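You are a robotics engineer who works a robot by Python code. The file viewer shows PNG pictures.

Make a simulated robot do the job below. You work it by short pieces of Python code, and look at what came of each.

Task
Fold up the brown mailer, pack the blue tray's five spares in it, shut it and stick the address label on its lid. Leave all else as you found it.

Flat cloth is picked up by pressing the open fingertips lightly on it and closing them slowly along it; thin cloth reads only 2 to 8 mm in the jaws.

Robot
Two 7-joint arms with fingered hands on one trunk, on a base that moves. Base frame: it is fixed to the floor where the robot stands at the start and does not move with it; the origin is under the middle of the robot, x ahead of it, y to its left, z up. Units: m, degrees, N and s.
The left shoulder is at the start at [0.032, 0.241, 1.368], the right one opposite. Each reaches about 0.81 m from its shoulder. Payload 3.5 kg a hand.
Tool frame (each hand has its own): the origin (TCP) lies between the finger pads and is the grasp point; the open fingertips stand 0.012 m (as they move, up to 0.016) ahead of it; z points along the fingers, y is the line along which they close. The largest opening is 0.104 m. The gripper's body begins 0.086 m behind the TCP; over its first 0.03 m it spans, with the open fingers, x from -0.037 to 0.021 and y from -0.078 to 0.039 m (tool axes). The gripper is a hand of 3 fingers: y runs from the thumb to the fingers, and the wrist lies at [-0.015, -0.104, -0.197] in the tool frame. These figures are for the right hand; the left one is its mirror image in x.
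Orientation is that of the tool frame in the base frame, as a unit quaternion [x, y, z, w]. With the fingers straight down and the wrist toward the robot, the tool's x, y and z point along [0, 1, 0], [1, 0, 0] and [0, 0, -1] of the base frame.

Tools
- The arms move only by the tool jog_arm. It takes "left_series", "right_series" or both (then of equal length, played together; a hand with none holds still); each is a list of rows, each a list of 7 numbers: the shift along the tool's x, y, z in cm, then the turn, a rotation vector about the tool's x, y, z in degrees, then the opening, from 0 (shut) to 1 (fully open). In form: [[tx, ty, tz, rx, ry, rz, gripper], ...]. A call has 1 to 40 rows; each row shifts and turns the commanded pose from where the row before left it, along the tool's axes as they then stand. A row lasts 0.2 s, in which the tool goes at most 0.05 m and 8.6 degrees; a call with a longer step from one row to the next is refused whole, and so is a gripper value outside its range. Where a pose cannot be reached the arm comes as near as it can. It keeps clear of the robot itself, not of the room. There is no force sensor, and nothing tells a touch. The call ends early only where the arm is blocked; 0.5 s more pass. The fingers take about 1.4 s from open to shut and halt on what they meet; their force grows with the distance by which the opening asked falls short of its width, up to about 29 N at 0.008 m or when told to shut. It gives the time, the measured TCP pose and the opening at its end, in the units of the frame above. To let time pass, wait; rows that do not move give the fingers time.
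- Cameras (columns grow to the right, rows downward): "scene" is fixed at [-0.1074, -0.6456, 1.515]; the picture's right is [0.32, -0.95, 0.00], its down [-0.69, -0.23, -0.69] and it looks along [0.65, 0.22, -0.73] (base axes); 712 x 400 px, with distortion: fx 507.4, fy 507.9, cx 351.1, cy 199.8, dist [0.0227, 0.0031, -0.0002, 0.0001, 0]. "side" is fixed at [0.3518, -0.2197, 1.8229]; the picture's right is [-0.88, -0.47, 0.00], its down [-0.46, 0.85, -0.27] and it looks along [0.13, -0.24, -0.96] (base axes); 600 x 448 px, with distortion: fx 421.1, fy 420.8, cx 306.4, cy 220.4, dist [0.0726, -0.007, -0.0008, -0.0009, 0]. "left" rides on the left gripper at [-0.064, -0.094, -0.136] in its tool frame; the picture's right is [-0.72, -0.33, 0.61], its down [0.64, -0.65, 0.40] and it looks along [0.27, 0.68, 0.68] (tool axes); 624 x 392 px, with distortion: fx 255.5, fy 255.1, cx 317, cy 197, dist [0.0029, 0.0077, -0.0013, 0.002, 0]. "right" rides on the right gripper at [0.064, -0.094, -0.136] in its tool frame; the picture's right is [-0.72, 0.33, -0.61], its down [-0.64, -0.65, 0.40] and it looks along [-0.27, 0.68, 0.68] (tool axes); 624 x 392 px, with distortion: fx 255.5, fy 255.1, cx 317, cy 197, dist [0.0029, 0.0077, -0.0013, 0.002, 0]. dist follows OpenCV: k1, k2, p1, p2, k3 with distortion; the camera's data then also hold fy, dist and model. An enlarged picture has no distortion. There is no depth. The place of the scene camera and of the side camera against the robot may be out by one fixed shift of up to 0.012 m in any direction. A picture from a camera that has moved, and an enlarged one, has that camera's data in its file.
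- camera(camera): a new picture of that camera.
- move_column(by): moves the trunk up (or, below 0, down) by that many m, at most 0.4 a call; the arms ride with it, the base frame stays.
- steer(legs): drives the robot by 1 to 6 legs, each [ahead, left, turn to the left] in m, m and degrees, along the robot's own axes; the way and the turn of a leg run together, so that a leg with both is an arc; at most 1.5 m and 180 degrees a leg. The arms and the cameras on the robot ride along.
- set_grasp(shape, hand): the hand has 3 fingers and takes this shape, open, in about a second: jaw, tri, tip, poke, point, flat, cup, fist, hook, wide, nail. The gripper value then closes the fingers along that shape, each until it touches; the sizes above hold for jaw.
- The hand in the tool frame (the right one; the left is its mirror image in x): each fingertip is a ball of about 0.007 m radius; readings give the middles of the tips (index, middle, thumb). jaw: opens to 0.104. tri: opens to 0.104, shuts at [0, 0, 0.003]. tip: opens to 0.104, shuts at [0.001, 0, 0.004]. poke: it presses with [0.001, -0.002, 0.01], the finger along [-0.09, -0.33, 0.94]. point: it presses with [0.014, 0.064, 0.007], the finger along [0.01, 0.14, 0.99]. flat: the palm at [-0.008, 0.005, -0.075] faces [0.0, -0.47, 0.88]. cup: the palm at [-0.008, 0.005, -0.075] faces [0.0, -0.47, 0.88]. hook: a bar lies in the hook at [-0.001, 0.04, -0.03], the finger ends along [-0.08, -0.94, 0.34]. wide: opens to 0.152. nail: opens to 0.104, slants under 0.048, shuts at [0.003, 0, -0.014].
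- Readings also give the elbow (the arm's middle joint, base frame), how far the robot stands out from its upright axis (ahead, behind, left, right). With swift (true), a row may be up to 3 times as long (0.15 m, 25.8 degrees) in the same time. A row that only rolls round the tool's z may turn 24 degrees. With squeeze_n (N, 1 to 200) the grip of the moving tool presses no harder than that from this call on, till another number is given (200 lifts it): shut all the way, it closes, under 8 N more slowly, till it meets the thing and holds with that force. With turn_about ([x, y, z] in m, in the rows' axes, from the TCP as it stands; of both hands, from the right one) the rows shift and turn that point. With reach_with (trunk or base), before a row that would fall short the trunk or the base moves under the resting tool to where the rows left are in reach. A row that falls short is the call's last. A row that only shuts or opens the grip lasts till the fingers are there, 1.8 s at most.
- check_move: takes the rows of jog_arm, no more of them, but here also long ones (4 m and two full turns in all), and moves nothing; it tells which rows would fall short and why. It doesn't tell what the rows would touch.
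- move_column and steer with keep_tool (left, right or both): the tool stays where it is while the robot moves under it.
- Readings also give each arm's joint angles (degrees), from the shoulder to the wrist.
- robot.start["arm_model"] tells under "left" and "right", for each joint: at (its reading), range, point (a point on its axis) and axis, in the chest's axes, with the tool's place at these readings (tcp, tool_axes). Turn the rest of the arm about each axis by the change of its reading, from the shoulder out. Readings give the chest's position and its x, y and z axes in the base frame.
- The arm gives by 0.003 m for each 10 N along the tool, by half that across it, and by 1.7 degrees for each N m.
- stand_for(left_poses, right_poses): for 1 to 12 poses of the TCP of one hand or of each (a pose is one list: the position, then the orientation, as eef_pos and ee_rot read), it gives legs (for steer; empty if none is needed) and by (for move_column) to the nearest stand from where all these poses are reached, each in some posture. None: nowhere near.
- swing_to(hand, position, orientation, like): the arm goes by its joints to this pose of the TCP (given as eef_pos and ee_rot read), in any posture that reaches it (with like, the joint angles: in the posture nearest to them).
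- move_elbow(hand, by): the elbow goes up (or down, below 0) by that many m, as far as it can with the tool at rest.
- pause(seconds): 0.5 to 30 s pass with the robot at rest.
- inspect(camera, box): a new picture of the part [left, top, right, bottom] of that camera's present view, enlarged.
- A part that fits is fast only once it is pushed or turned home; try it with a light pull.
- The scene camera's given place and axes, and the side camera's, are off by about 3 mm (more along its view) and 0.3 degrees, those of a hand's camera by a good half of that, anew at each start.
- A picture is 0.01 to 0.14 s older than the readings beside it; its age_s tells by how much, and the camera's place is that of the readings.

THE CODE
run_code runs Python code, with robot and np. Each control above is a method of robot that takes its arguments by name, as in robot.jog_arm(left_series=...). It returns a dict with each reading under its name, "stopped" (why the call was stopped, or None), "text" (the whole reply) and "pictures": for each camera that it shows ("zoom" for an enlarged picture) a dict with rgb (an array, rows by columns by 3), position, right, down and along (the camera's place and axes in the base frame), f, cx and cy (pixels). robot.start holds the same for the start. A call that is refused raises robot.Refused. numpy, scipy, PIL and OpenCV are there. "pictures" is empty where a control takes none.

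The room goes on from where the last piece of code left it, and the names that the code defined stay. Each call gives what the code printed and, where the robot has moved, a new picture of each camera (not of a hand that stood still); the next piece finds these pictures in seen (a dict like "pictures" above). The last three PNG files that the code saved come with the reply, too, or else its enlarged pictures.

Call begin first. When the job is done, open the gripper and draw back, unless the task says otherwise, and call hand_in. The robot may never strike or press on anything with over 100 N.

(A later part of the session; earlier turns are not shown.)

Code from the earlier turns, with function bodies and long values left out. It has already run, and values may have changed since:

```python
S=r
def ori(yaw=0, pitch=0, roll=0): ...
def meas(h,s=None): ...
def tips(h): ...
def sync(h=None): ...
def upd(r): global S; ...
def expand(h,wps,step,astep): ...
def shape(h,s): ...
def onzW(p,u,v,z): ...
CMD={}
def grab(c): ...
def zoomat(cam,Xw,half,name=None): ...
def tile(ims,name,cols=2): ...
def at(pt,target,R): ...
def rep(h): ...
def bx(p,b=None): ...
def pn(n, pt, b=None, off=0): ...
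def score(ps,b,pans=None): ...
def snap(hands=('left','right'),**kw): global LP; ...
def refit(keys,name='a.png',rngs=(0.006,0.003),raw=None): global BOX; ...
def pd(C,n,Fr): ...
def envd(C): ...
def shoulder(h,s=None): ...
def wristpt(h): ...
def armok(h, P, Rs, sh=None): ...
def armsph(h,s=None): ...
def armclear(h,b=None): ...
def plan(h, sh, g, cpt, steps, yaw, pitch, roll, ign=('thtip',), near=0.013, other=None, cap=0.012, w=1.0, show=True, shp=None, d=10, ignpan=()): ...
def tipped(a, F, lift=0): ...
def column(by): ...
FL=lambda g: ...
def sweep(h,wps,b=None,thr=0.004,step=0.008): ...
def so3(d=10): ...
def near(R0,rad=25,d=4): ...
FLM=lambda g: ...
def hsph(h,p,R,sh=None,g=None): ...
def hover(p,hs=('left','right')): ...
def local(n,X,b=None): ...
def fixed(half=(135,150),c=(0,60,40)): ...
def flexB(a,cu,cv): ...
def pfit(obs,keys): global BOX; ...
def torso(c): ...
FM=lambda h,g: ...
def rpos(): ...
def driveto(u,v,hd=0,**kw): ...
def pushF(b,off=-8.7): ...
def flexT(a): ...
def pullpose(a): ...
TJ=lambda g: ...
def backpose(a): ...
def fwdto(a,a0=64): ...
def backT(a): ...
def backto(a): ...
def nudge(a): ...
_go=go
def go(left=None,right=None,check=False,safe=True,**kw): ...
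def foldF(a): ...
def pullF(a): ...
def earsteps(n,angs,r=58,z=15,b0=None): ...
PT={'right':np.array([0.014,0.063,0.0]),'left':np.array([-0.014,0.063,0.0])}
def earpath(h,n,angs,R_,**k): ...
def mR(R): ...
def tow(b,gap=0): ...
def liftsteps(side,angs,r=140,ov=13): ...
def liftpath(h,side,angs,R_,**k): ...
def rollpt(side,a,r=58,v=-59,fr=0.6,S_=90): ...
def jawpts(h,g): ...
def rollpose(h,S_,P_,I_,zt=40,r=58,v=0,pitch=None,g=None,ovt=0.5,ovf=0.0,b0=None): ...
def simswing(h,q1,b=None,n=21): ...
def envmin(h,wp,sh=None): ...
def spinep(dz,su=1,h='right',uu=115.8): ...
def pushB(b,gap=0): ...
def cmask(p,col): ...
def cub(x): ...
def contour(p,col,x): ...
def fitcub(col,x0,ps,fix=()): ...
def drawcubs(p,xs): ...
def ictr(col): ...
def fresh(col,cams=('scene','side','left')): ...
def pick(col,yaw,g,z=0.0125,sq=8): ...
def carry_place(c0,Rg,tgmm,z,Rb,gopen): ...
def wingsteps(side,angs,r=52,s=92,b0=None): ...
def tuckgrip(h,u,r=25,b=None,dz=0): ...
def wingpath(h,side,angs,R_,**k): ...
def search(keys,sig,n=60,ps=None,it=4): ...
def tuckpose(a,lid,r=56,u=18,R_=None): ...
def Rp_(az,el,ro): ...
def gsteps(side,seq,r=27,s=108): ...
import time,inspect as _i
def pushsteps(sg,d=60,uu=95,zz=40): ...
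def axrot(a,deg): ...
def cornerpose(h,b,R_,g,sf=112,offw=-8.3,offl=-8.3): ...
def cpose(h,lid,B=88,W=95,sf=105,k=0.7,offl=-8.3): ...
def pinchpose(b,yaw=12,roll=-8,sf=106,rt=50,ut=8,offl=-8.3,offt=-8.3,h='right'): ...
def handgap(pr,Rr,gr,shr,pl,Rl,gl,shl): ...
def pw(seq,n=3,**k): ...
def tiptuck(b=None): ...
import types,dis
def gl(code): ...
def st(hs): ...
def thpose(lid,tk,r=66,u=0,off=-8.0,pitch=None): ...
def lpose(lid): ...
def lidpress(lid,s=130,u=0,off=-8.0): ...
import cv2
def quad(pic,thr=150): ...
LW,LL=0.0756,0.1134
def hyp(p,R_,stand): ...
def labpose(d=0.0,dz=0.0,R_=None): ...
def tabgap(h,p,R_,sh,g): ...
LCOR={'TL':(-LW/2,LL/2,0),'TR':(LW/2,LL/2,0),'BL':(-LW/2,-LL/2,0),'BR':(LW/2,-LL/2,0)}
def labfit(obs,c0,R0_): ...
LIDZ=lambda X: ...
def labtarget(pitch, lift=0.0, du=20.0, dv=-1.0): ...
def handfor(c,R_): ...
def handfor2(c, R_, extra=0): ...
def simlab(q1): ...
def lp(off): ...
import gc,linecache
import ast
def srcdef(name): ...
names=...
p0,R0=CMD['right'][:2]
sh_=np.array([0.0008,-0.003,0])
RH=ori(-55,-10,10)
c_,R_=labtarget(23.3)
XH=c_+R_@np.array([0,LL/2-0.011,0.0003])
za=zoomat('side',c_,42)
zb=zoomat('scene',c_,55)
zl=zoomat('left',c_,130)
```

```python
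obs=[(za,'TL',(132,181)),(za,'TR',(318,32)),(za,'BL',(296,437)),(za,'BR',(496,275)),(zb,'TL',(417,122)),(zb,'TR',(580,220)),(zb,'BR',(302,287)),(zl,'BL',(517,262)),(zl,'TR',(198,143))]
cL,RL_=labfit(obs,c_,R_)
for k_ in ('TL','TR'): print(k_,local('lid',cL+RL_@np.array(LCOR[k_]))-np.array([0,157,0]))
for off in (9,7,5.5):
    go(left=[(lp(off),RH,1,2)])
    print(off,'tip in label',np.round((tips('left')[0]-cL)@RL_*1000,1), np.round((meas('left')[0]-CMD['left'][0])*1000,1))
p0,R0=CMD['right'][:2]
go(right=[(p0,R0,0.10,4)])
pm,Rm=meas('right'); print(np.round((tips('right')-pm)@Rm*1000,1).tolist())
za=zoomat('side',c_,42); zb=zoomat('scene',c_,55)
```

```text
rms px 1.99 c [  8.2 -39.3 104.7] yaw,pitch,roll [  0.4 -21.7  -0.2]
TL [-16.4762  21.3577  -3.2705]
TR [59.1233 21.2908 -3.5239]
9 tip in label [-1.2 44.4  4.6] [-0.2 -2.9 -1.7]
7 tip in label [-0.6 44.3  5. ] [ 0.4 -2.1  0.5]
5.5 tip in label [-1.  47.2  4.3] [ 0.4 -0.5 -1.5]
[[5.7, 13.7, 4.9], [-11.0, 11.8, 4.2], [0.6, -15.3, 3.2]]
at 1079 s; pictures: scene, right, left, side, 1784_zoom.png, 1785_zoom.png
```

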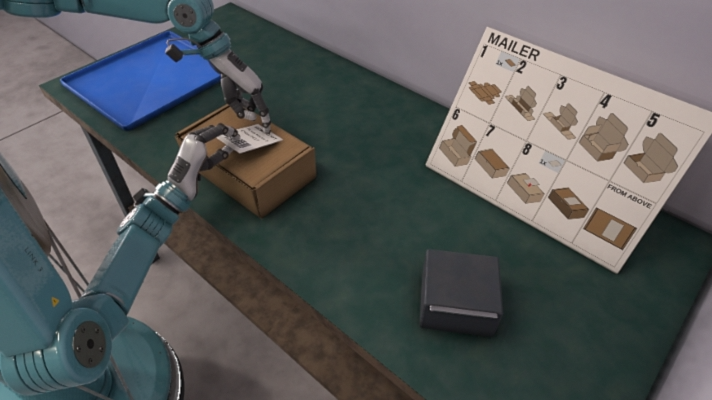

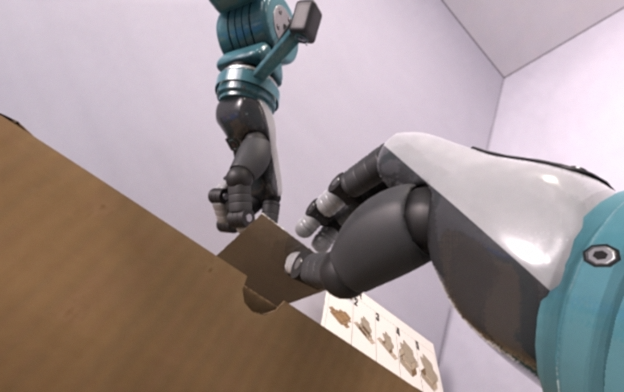

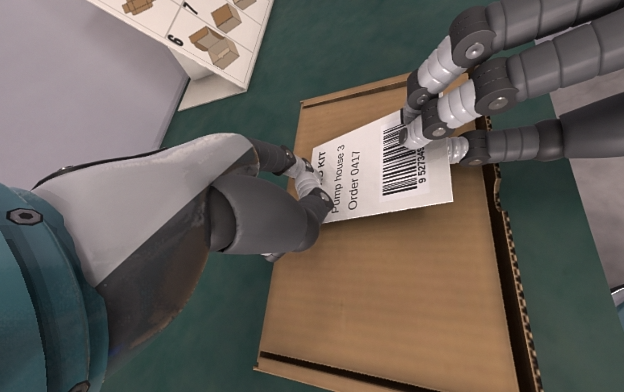

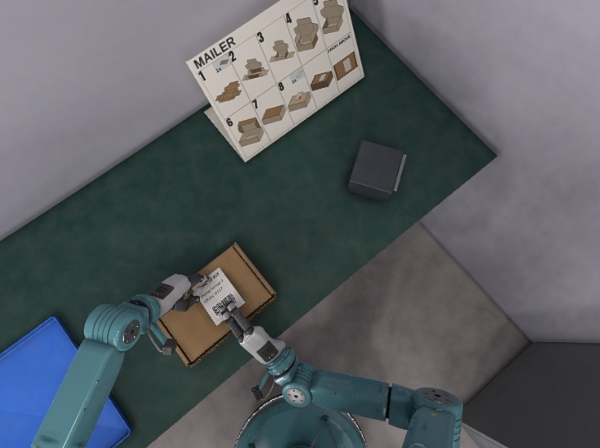

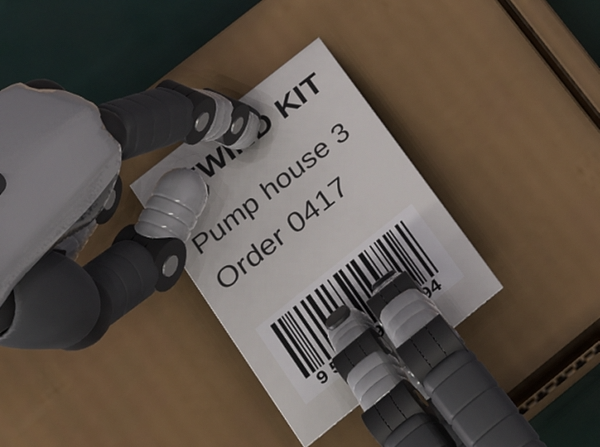

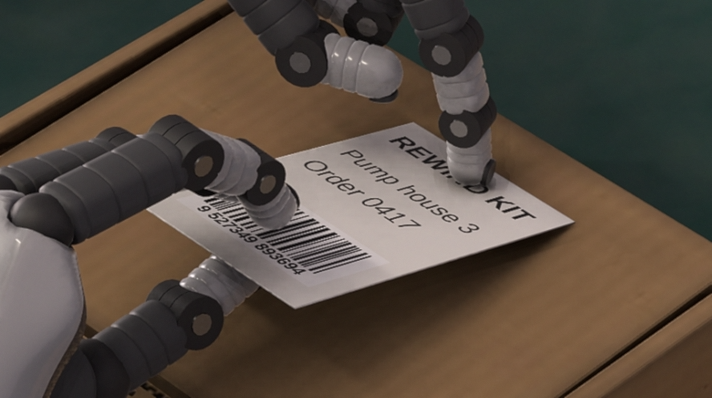

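```python
p0,R0=CMD['right'][:2]
go(right=[(p0+np.array([0,-0.012,0.0]),R0,0.10,5),(p0+np.array([0,-0.035,-0.002]),R0,0.10,7)])
za=zoomat('side',c_,45); zb=zoomat('scene',c_,60); zl=zoomat('left',c_,150)
print(np.round((meas('left')[0]-CMD['left'][0])*1000,1), local('lid',tips('left')[0])-np.array([0,157,0]))
```

```text
[-0.8 -2.  -1.8] [ 19.5195  30.5396 -10.2552]
at 1082 s; pictures: scene, right, left, side, 1789_zoom.png, 1790_zoom.png, 1792_zoom.png
```

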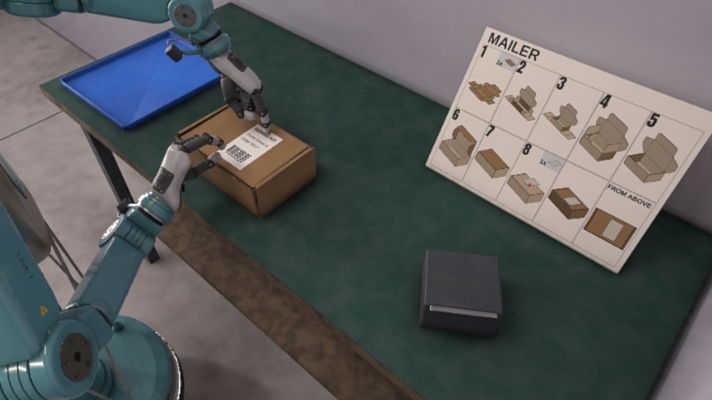

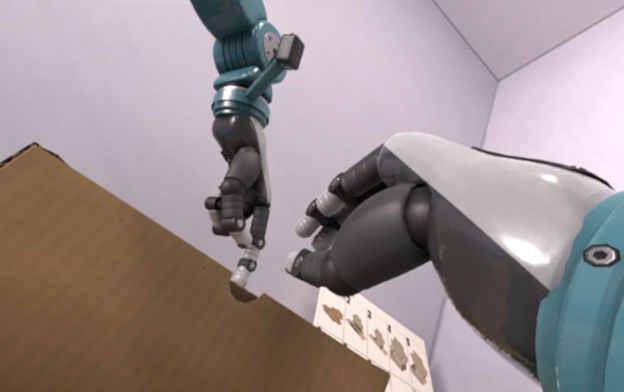

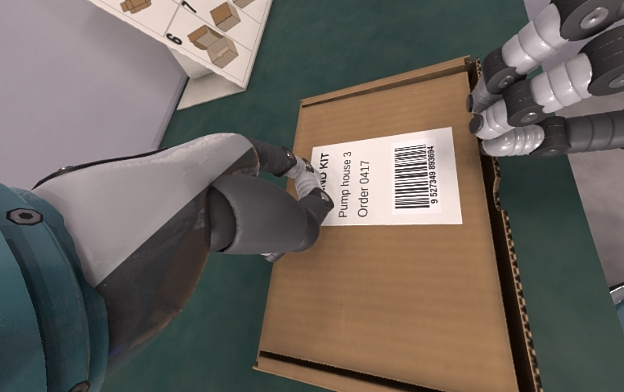

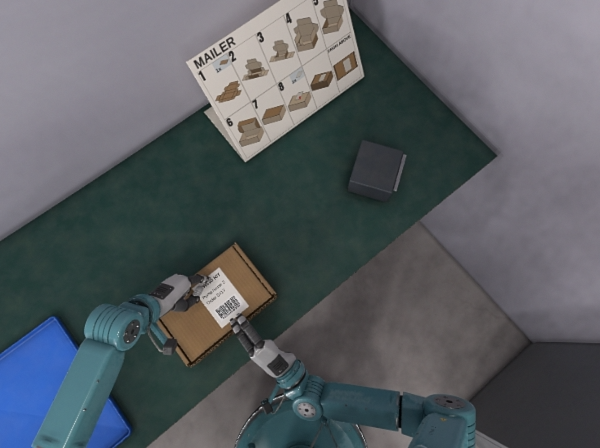

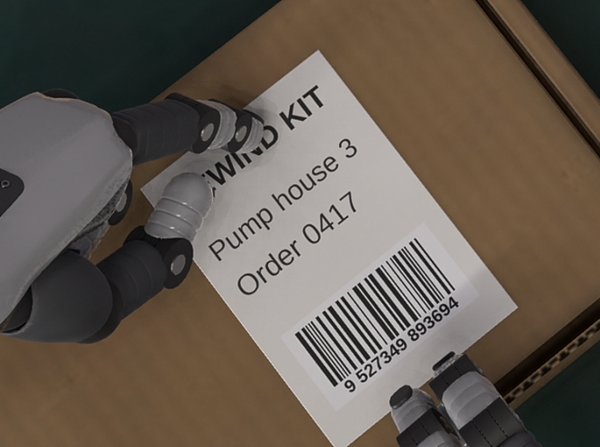

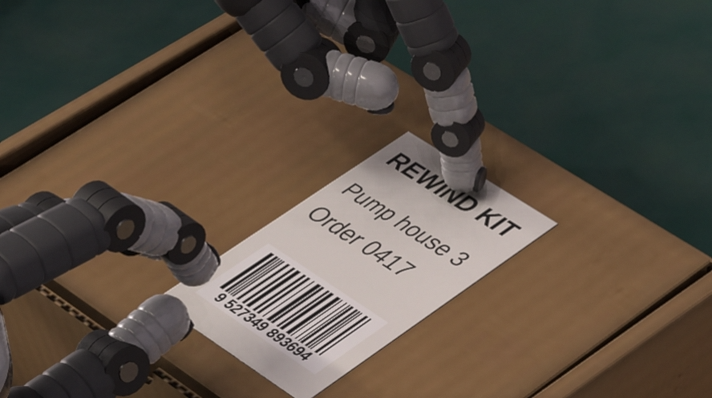

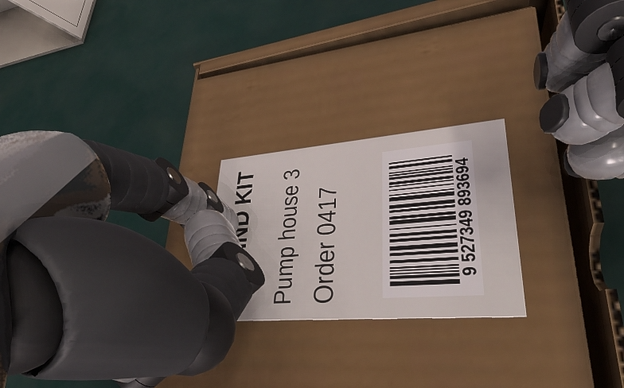

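```python
def onlid(pic,x,y):
    X_=onzW(pic,x,y,0.081)
    for _ in range(4):
        l_=local('lid',X_); X_=onzW(pic,x,y,X_[2]+(l_[2]+1.8)/1000)
    return local('lid',X_)[:2]-np.array([0,157])
for xy in ((139,191),(318,50),(518,308)): print(onlid(za,*xy))
for xy in ((221,159),(504,119),(527,317)): print(onlid(zl,*xy))
p0,R0=CMD['right'][:2]
go(right=[(p0+np.array([0.0,-0.015,0.02]),R0,0.10),(p0+np.array([0.13,0.02,0.07]),ori(10,55,0),0.10)])
def lidpt(u,s,off): return at(PT['left'],pn('lid',(u,157+s),None,-off),RH)
def press(u,s,offs=(8.5,6.5,4.5),hold=3):
    go(left=[(lidpt(u,s,16),RH,1)])
    out=[]
    for off in offs:
        go(left=[(lidpt(u,s,off),RH,1,2)])
        out.append((off,round(-local('lid',tips('left')[0])[2],1),round((meas('left')[0]-CMD['left'][0])[2]*1000,1)))
    go(left=[(lidpt(u,s,offs[-1]),RH,1,hold),(lidpt(u,s,16),RH,1,2)])
    print(u,s,out)
go(left=[(lidpt(20,31,18),RH,1)])
press(20,79,offs=(8.5,6.5,4.5,3))
za=zoomat('side',c_,50)
```

```text
[-19.0775  23.3515]
[57.277  23.0418]
[ 57.2478 136.9175]
[57.7782 22.2514]
[ 57.2496 135.7455]
[-18.4257 135.8095]
20 79 [(8.5, np.float64(9.5), np.float64(0.4)), (6.5, np.float64(8.0), np.float64(1.2)), (4.5, np.float64(8.4), np.float64(3.0)), (3, np.float64(8.1), np.float64(3.7))]
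at 1089 s; pictures: scene, right, left, side, 1810_zoom.png
```

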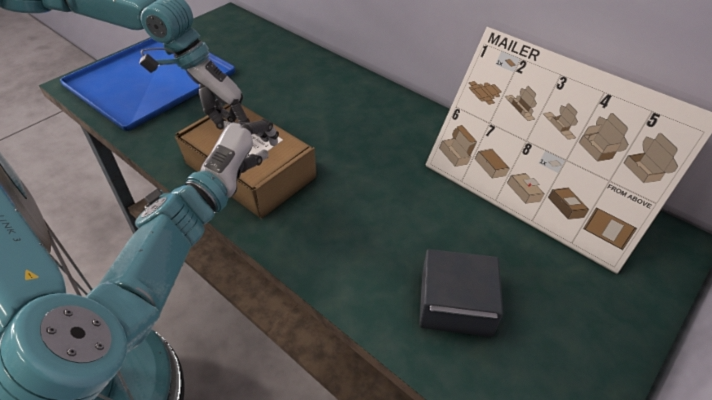

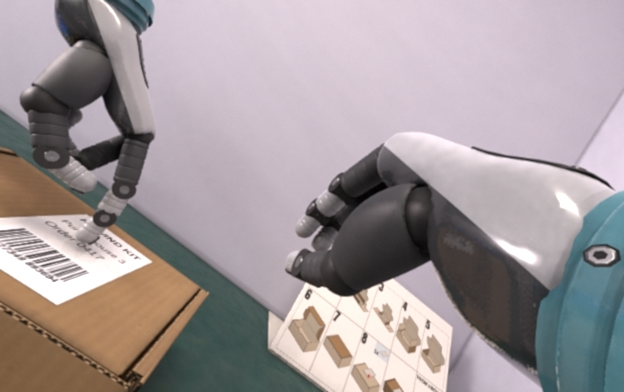

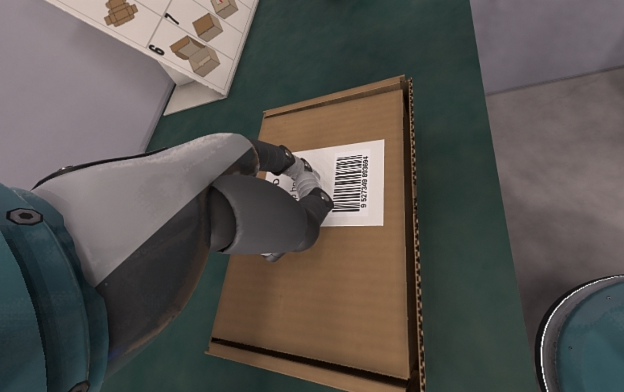

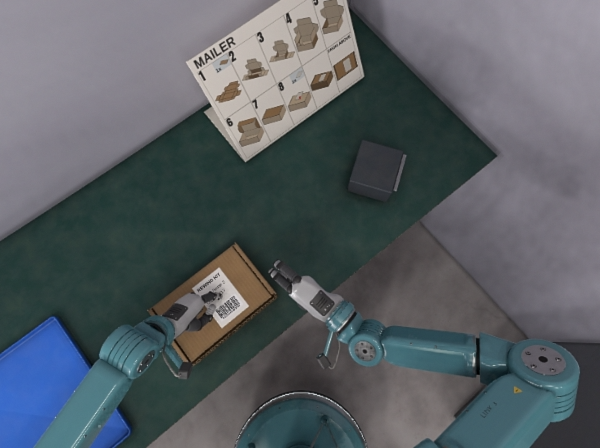

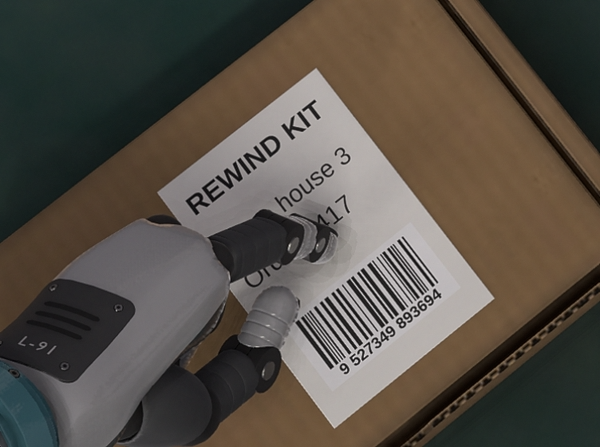

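```python
p0,R0=CMD['right'][:2]
go(right=[(p0+np.array([0.08,0.0,0.02]),R0,0.10)])
RH=ori(-52,-3,10)
for u_,s_ in ((-8,79),(-8,34),(20,34),(47,34),(47,79),(47,125),(20,125),(-8,125)):
    try: press(u_,s_,offs=(8,4.0),hold=2)
    except RuntimeError as e: print(u_,s_,'skip',str(e)[:150])
go(left=[(lidpt(-8,125,40),RH,1),(lidpt(-150,100,70),ori(-45,5,12),1)])
snap(); refit(['u','v','th','F'],rngs=(0.004,0.002))
za=zoomat('side',bx([0,0,82]),62)
```

```text
-8 79 [(8, np.float64(7.4), np.float64(-0.1)), (4.0, np.float64(7.7), np.float64(2.3))]
-8 34 [(8, np.float64(6.4), np.float64(-1.6)), (4.0, np.float64(7.5), np.float64(3.2))]
20 34 [(8, np.float64(6.6), np.float64(-0.7)), (4.0, np.float64(7.5), np.float64(2.6))]
47 34 [(8, np.float64(8.8), np.float64(0.2)), (4.0, np.float64(7.3), np.float64(2.3))]
47 79 [(8, np.float64(8.6), np.float64(0.5)), (4.0, np.float64(6.8), np.float64(1.8))]
47 125 [(8, np.float64(8.2), np.float64(0.2)), (4.0, np.float64(7.6), np.float64(1.6))]
20 125 [(8, np.float64(8.1), np.float64(-0.4)), (4.0, np.float64(9.1), np.float64(3.6))]
-8 125 [(8, np.float64(7.1), np.float64(-1.1)), (4.0, np.float64(7.6), np.float64(2.9))]
fit {'u': -12.8, 'v': -41.7, 'th': 0.4, 'F': 85.8} n [862, 520, 730, 246] med 1.10
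at 1121 s; pictures: scene, right, left, side, a.png
```

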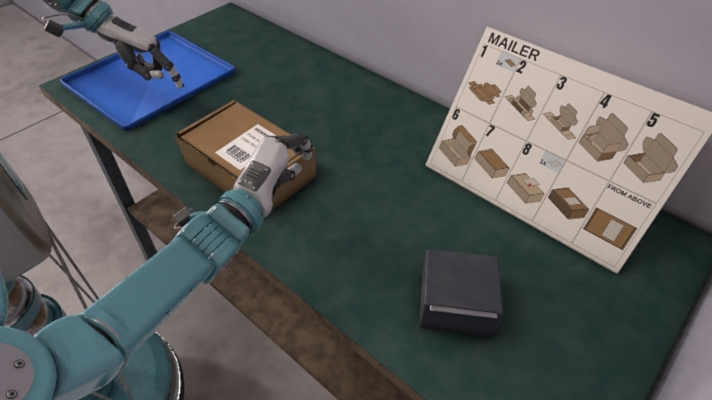

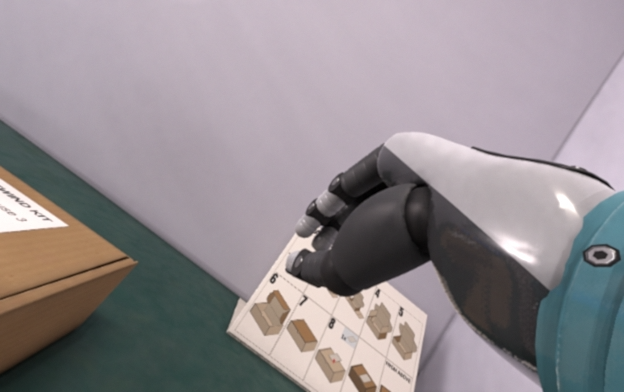

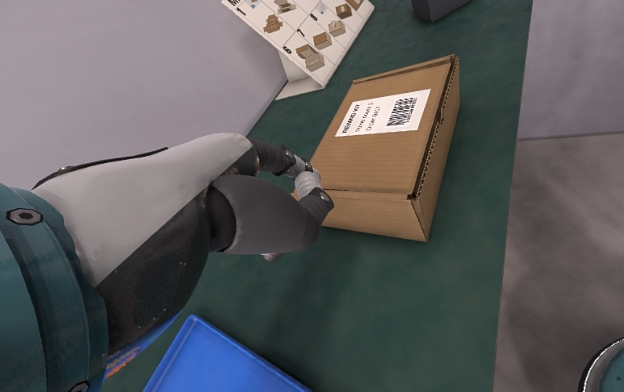

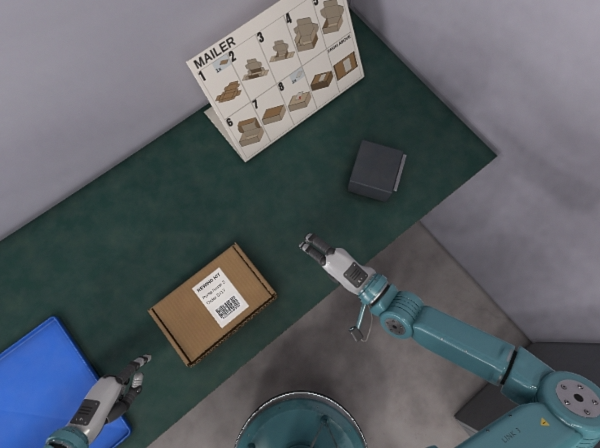

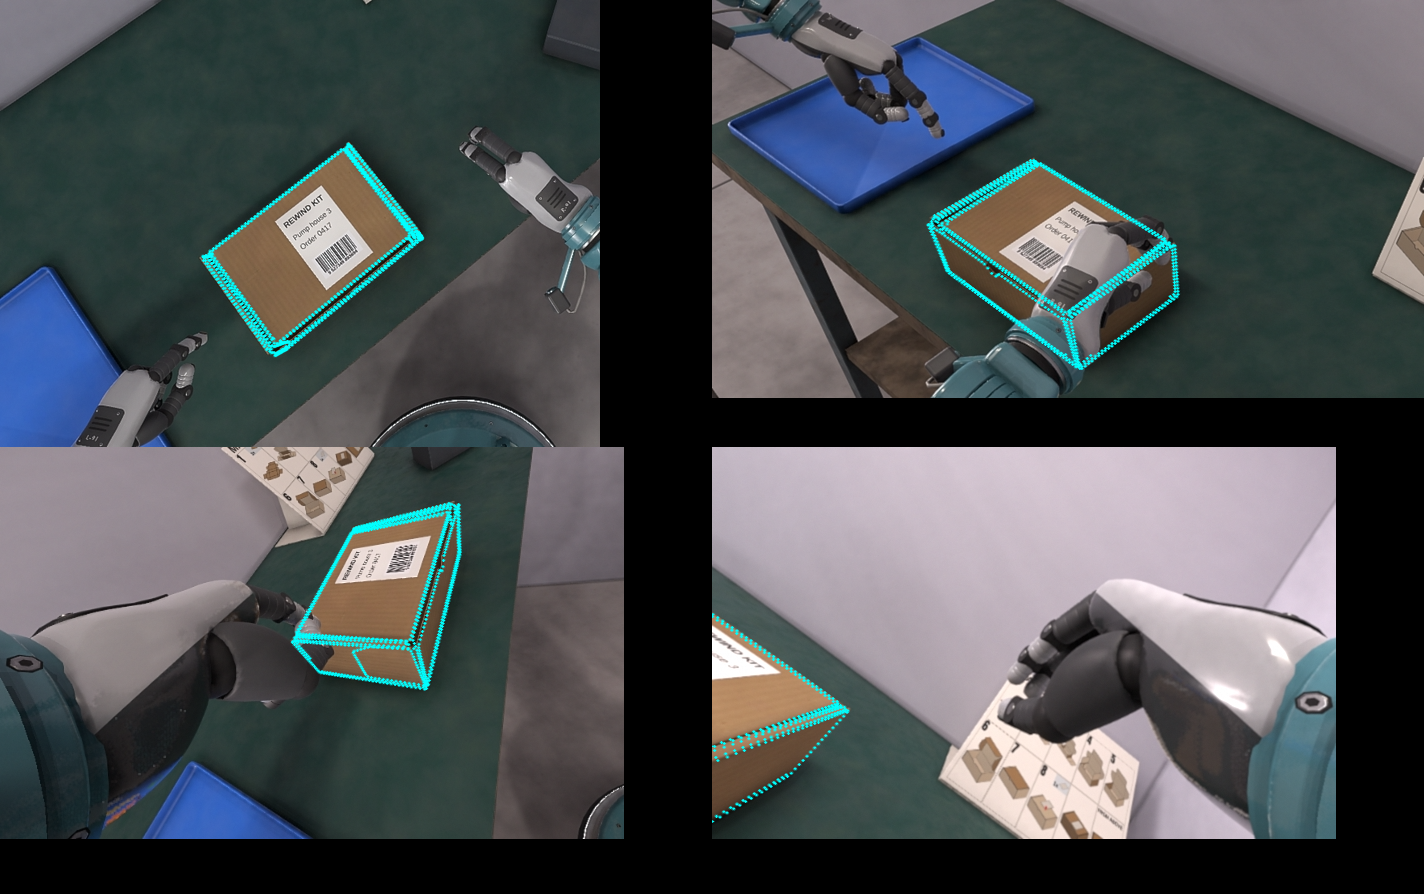

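```python
def labcorners():
    z_=zoomat('side',bx([20,0,82]),50)
    q_=quad(z_,125); 
    from scipy.spatial import ConvexHull
    hull=cv2.approxPolyDP(cv2.convexHull(q_.astype(np.float32)),10,True)[:,0]
    return z_,[np.round(onlid(z_,*xy),1).tolist() for xy in hull]
z0,c0_=labcorners(); print(c0_)
go(left=[(lidpt(-8,110,45),RH,1),(lidpt(20,95,20),RH,1),(lidpt(20,95,6.3),RH,1,4)])
print(np.round((meas('left')[0]-CMD['left'][0])*1000,1),local('lid',tips('left')[0]))
go(left=[(lidpt(20,85,6.3),RH,1,6)])
print(np.round((meas('left')[0]-CMD['left'][0])*1000,1),local('lid',tips('left')[0]))
go(left=[(lidpt(20,85,25),RH,1,3),(lidpt(-8,110,45),RH,1),(lidpt(-150,100,70),ori(-45,5,12),1)])
snap(); refit(['u','v','th','F'],rngs=(0.004,0.002))
z1,c1_=labcorners(); print(c1_)
tile([z0['rgb'],z1['rgb']],'b.png')
```

```text
[[57.0, 136.6], [-18.2, 136.7], [-18.8, 23.6], [56.8, 23.0]]
[-0.2 -0.3  1.6] [ 18.6612 252.4943  -8.6378]
[ 0.1 -2.6 -0.5] [ 19.7166 244.2623  -6.1652]
fit {'u': -12.9, 'v': -41.6, 'th': 0.4, 'F': 88.3} n [865, 545, 740, 244] med 1.04
[[57.1, 136.6], [-18.1, 136.8], [-18.7, 23.7], [56.9, 23.0]]
at 1128 s; pictures: scene, left, side, a.png, b.png
```

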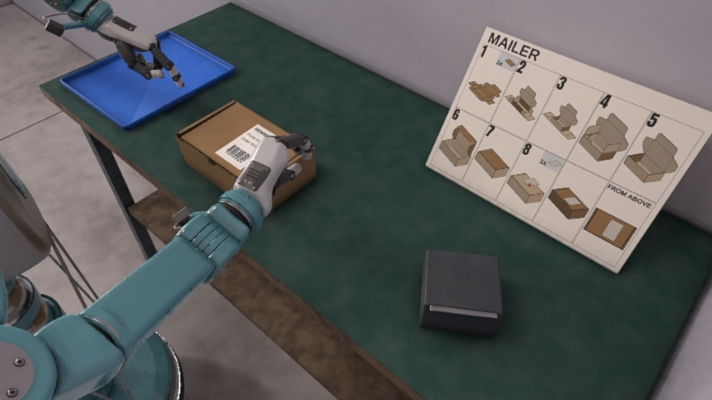

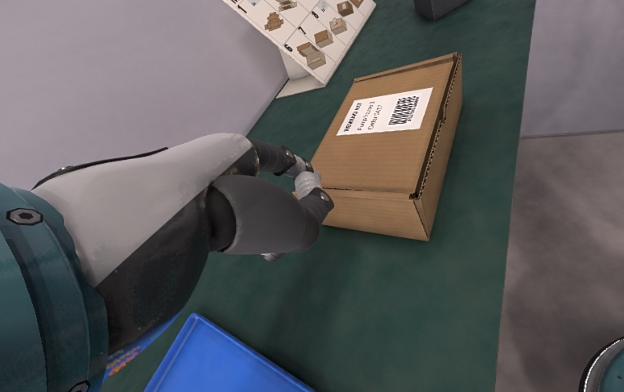

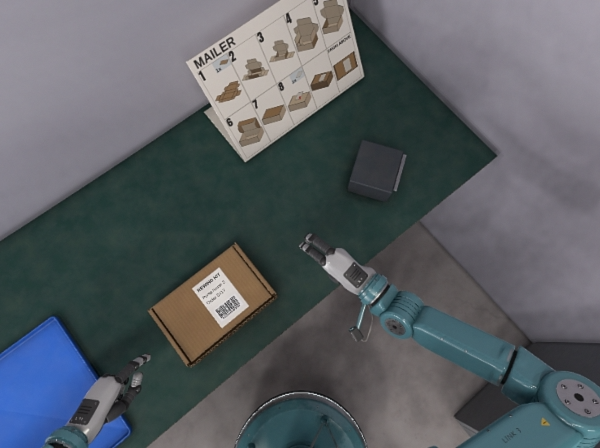

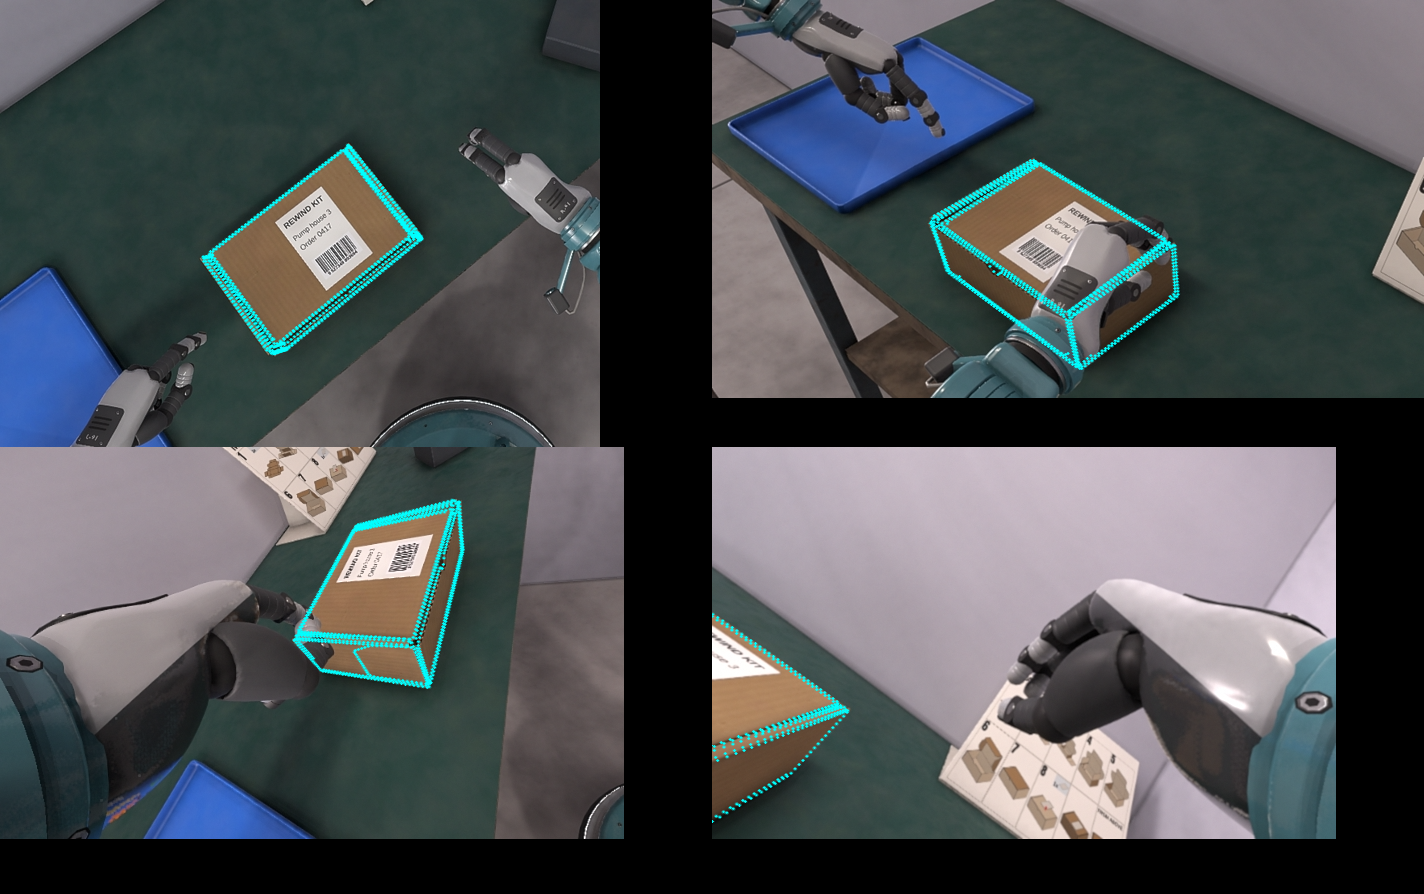

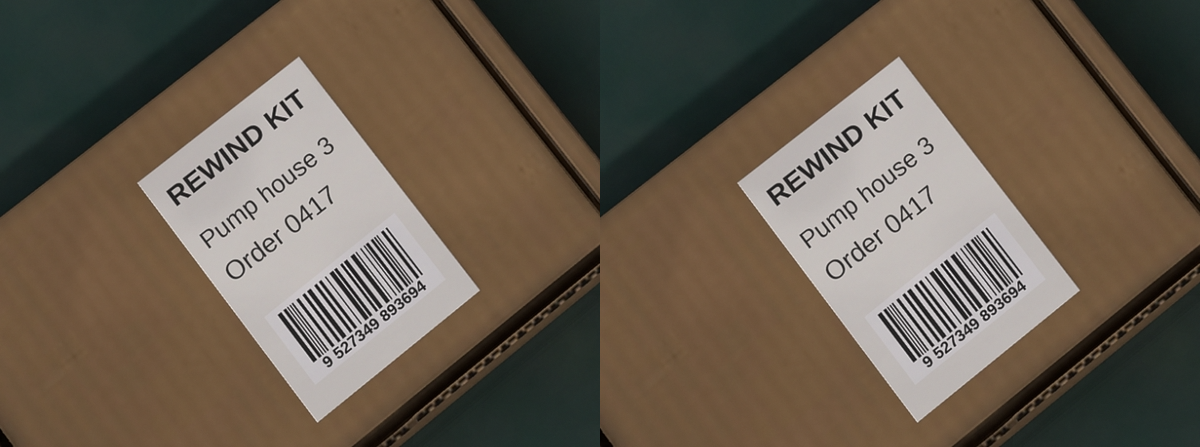

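```python
go(left=[(lidpt(-8,110,45),RH,1)])
for i_,u_ in enumerate((20,-9,48,5,35)):
    sA,sB=(31,128) if i_%2==0 else (128,31)
    go(left=[(lidpt(u_,80,18),RH,1),(lidpt(u_,80,5.5),RH,1,3),(lidpt(u_,sA,5.5),RH,1,6),(lidpt(u_,sA,18),RH,1,1),(lidpt(u_,80,18),RH,1),(lidpt(u_,80,5.5),RH,1,3),(lidpt(u_,sB,5.5),RH,1,6),(lidpt(u_,sB,18),RH,1,2)])
    if i_ in (0,2):
        snap(hands=()); refit(['u','v','th'],rngs=(0.004,0.002))
go(left=[(lidpt(-8,110,45),RH,1),(lidpt(-150,100,70),ori(-45,5,12),1)])
snap(); refit(['u','v','th'],rngs=(0.004,0.002))
z1,c1_=labcorners(); print(c1_)
```

```text
fit {'u': -12.6, 'v': -41.6, 'th': 0.5} n [663, 463] med 1.02
fit {'u': -12.4, 'v': -41.6, 'th': 0.4} n [628, 429] med 1.07
fit {'u': -12.8, 'v': -41.6, 'th': 0.3} n [851, 545, 739, 240] med 1.02
[[57.1, 136.6], [-18.1, 136.8], [-18.8, 23.7], [56.8, 23.0]]
at 1159 s; pictures: scene, side, a.png
```

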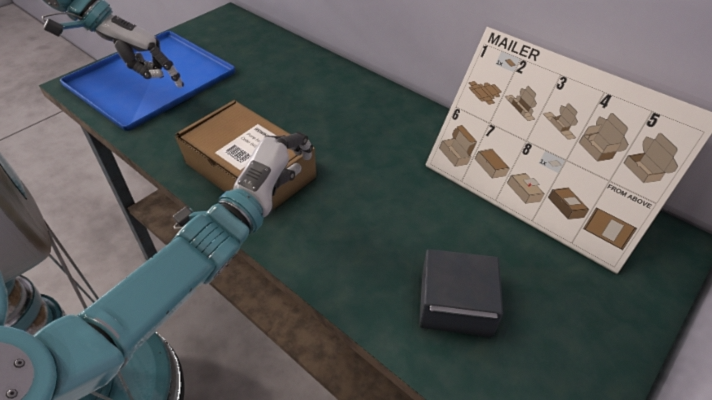

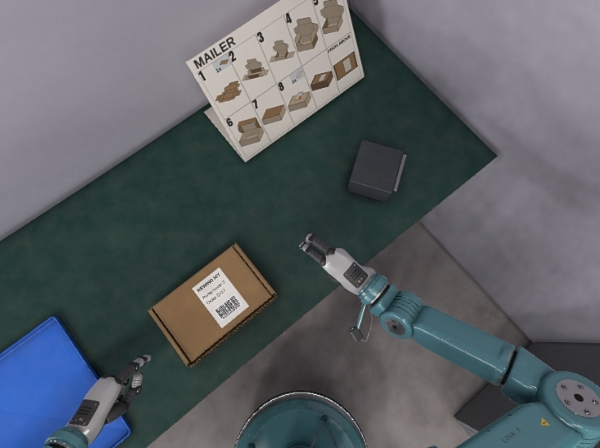

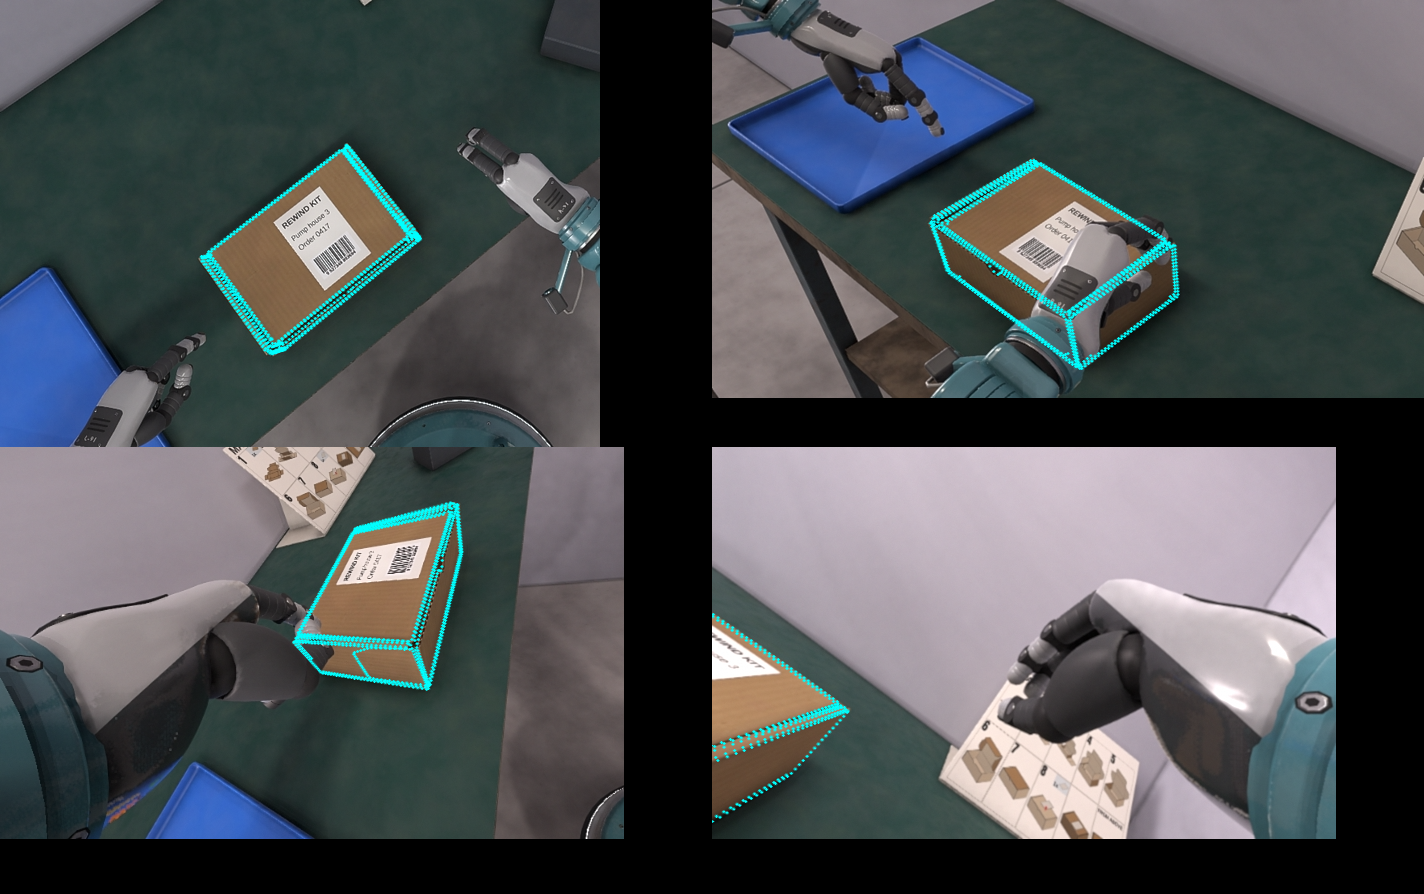

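```python
shape('left','jaw')
pl_,Rl_=CMD['left'][:2]; pr_,Rr_=CMD['right'][:2]
go(left=[(pl_+np.array([-0.06,-0.01,0.02]),Rl_,1)],right=[(pr_+np.array([0.0,-0.02,0.03]),Rr_,1.0,6)],squeeze_n=200)
upd(robot.move_column(by=0.14)); sync()
driveto(-0.18,-0.68,0); sync()
upd(robot.pause(seconds=10))
print(meas('left')[0],meas('right')[0],S['left_width'],S['right_width'])
s0=robot.start['pictures']
n1=grab('scene'); n2=grab('side')
tile([s0['scene']['rgb'],n1['rgb'],s0['side']['rgb'],n2['rgb']],'b.png')
zb=zoomat('scene',bx([0,0,50]),95); za=zoomat('side',bx([0,0,82]),85)
tile([zb['rgb'],za['rgb']],'c.png')
```

```text
base [-174. -683.] 0.07605300883767896
[-0.2787 -0.2379  0.3102] [ 0.2172 -0.2465  0.3814] 0.0994 0.0977
at 1177 s; pictures: scene, right, left, side, b.png, c.png
```

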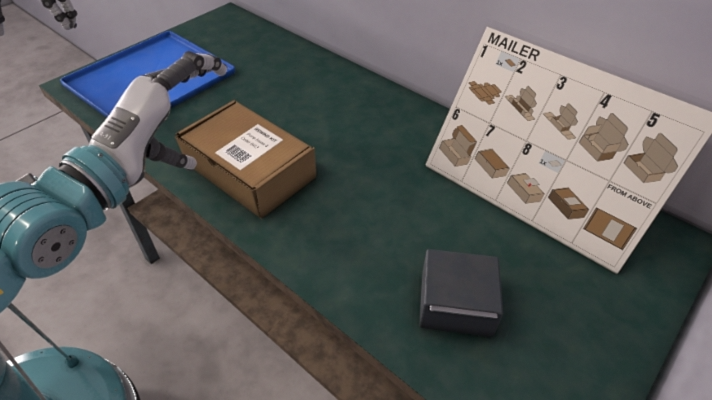

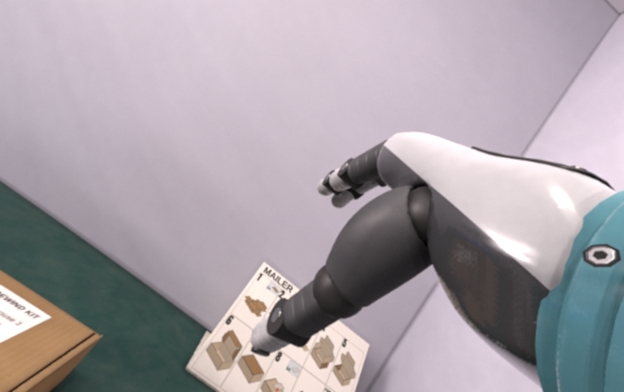

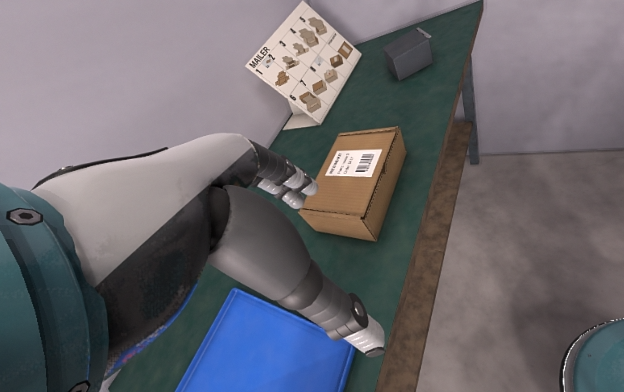

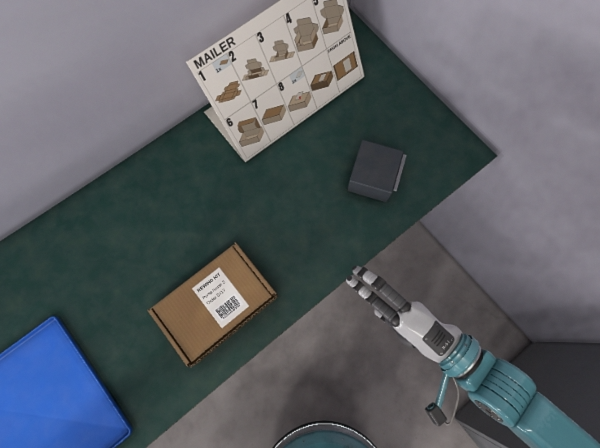

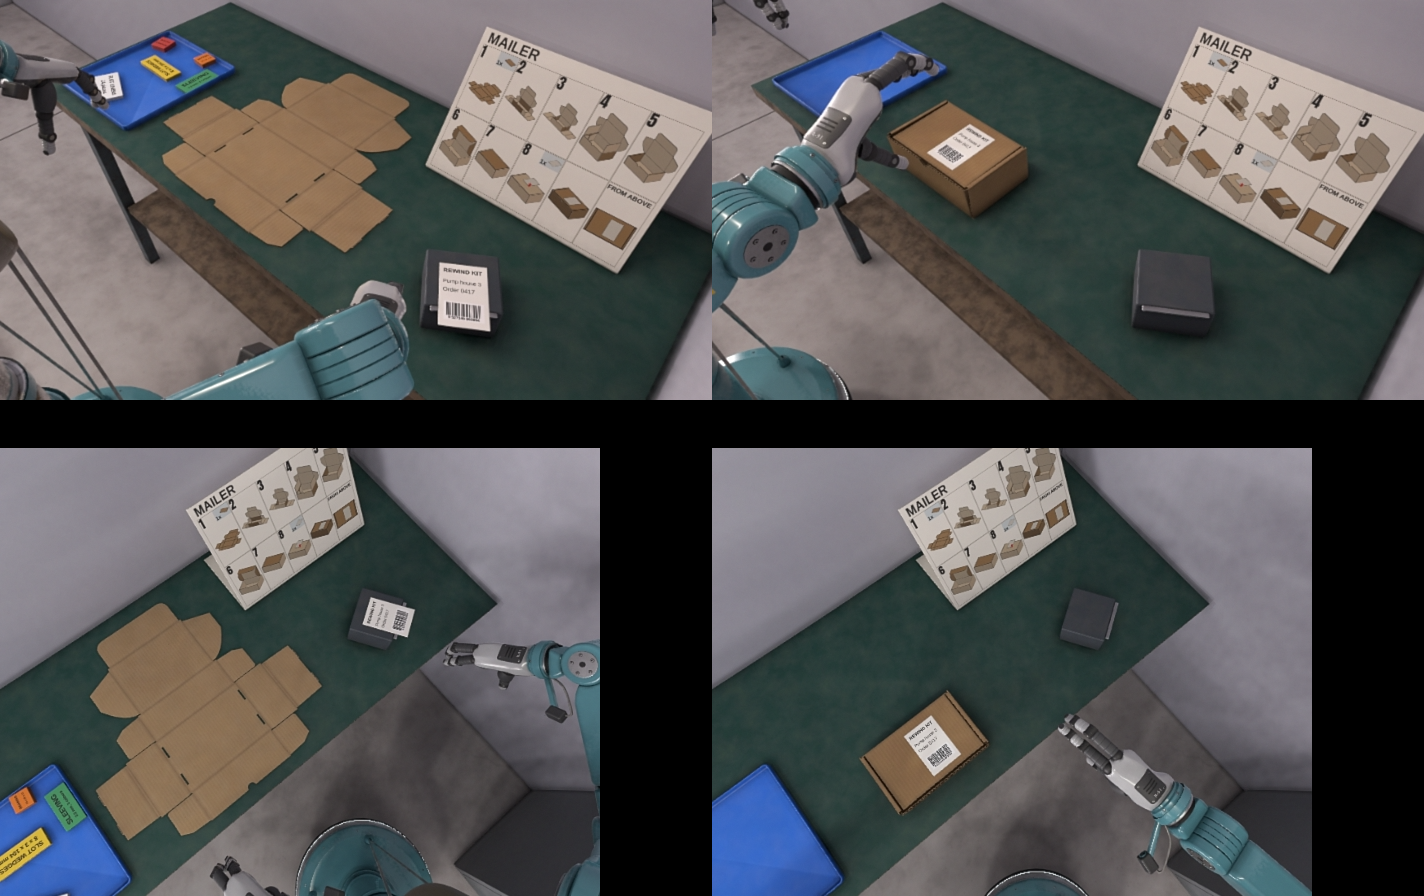

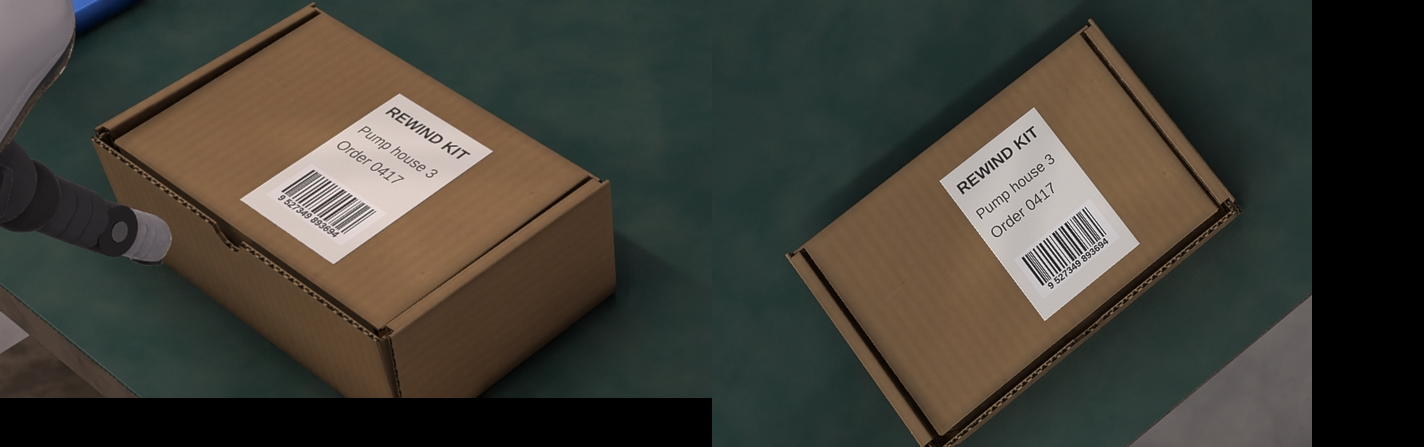

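Request:
hand_in()

```text
Handed in.
```

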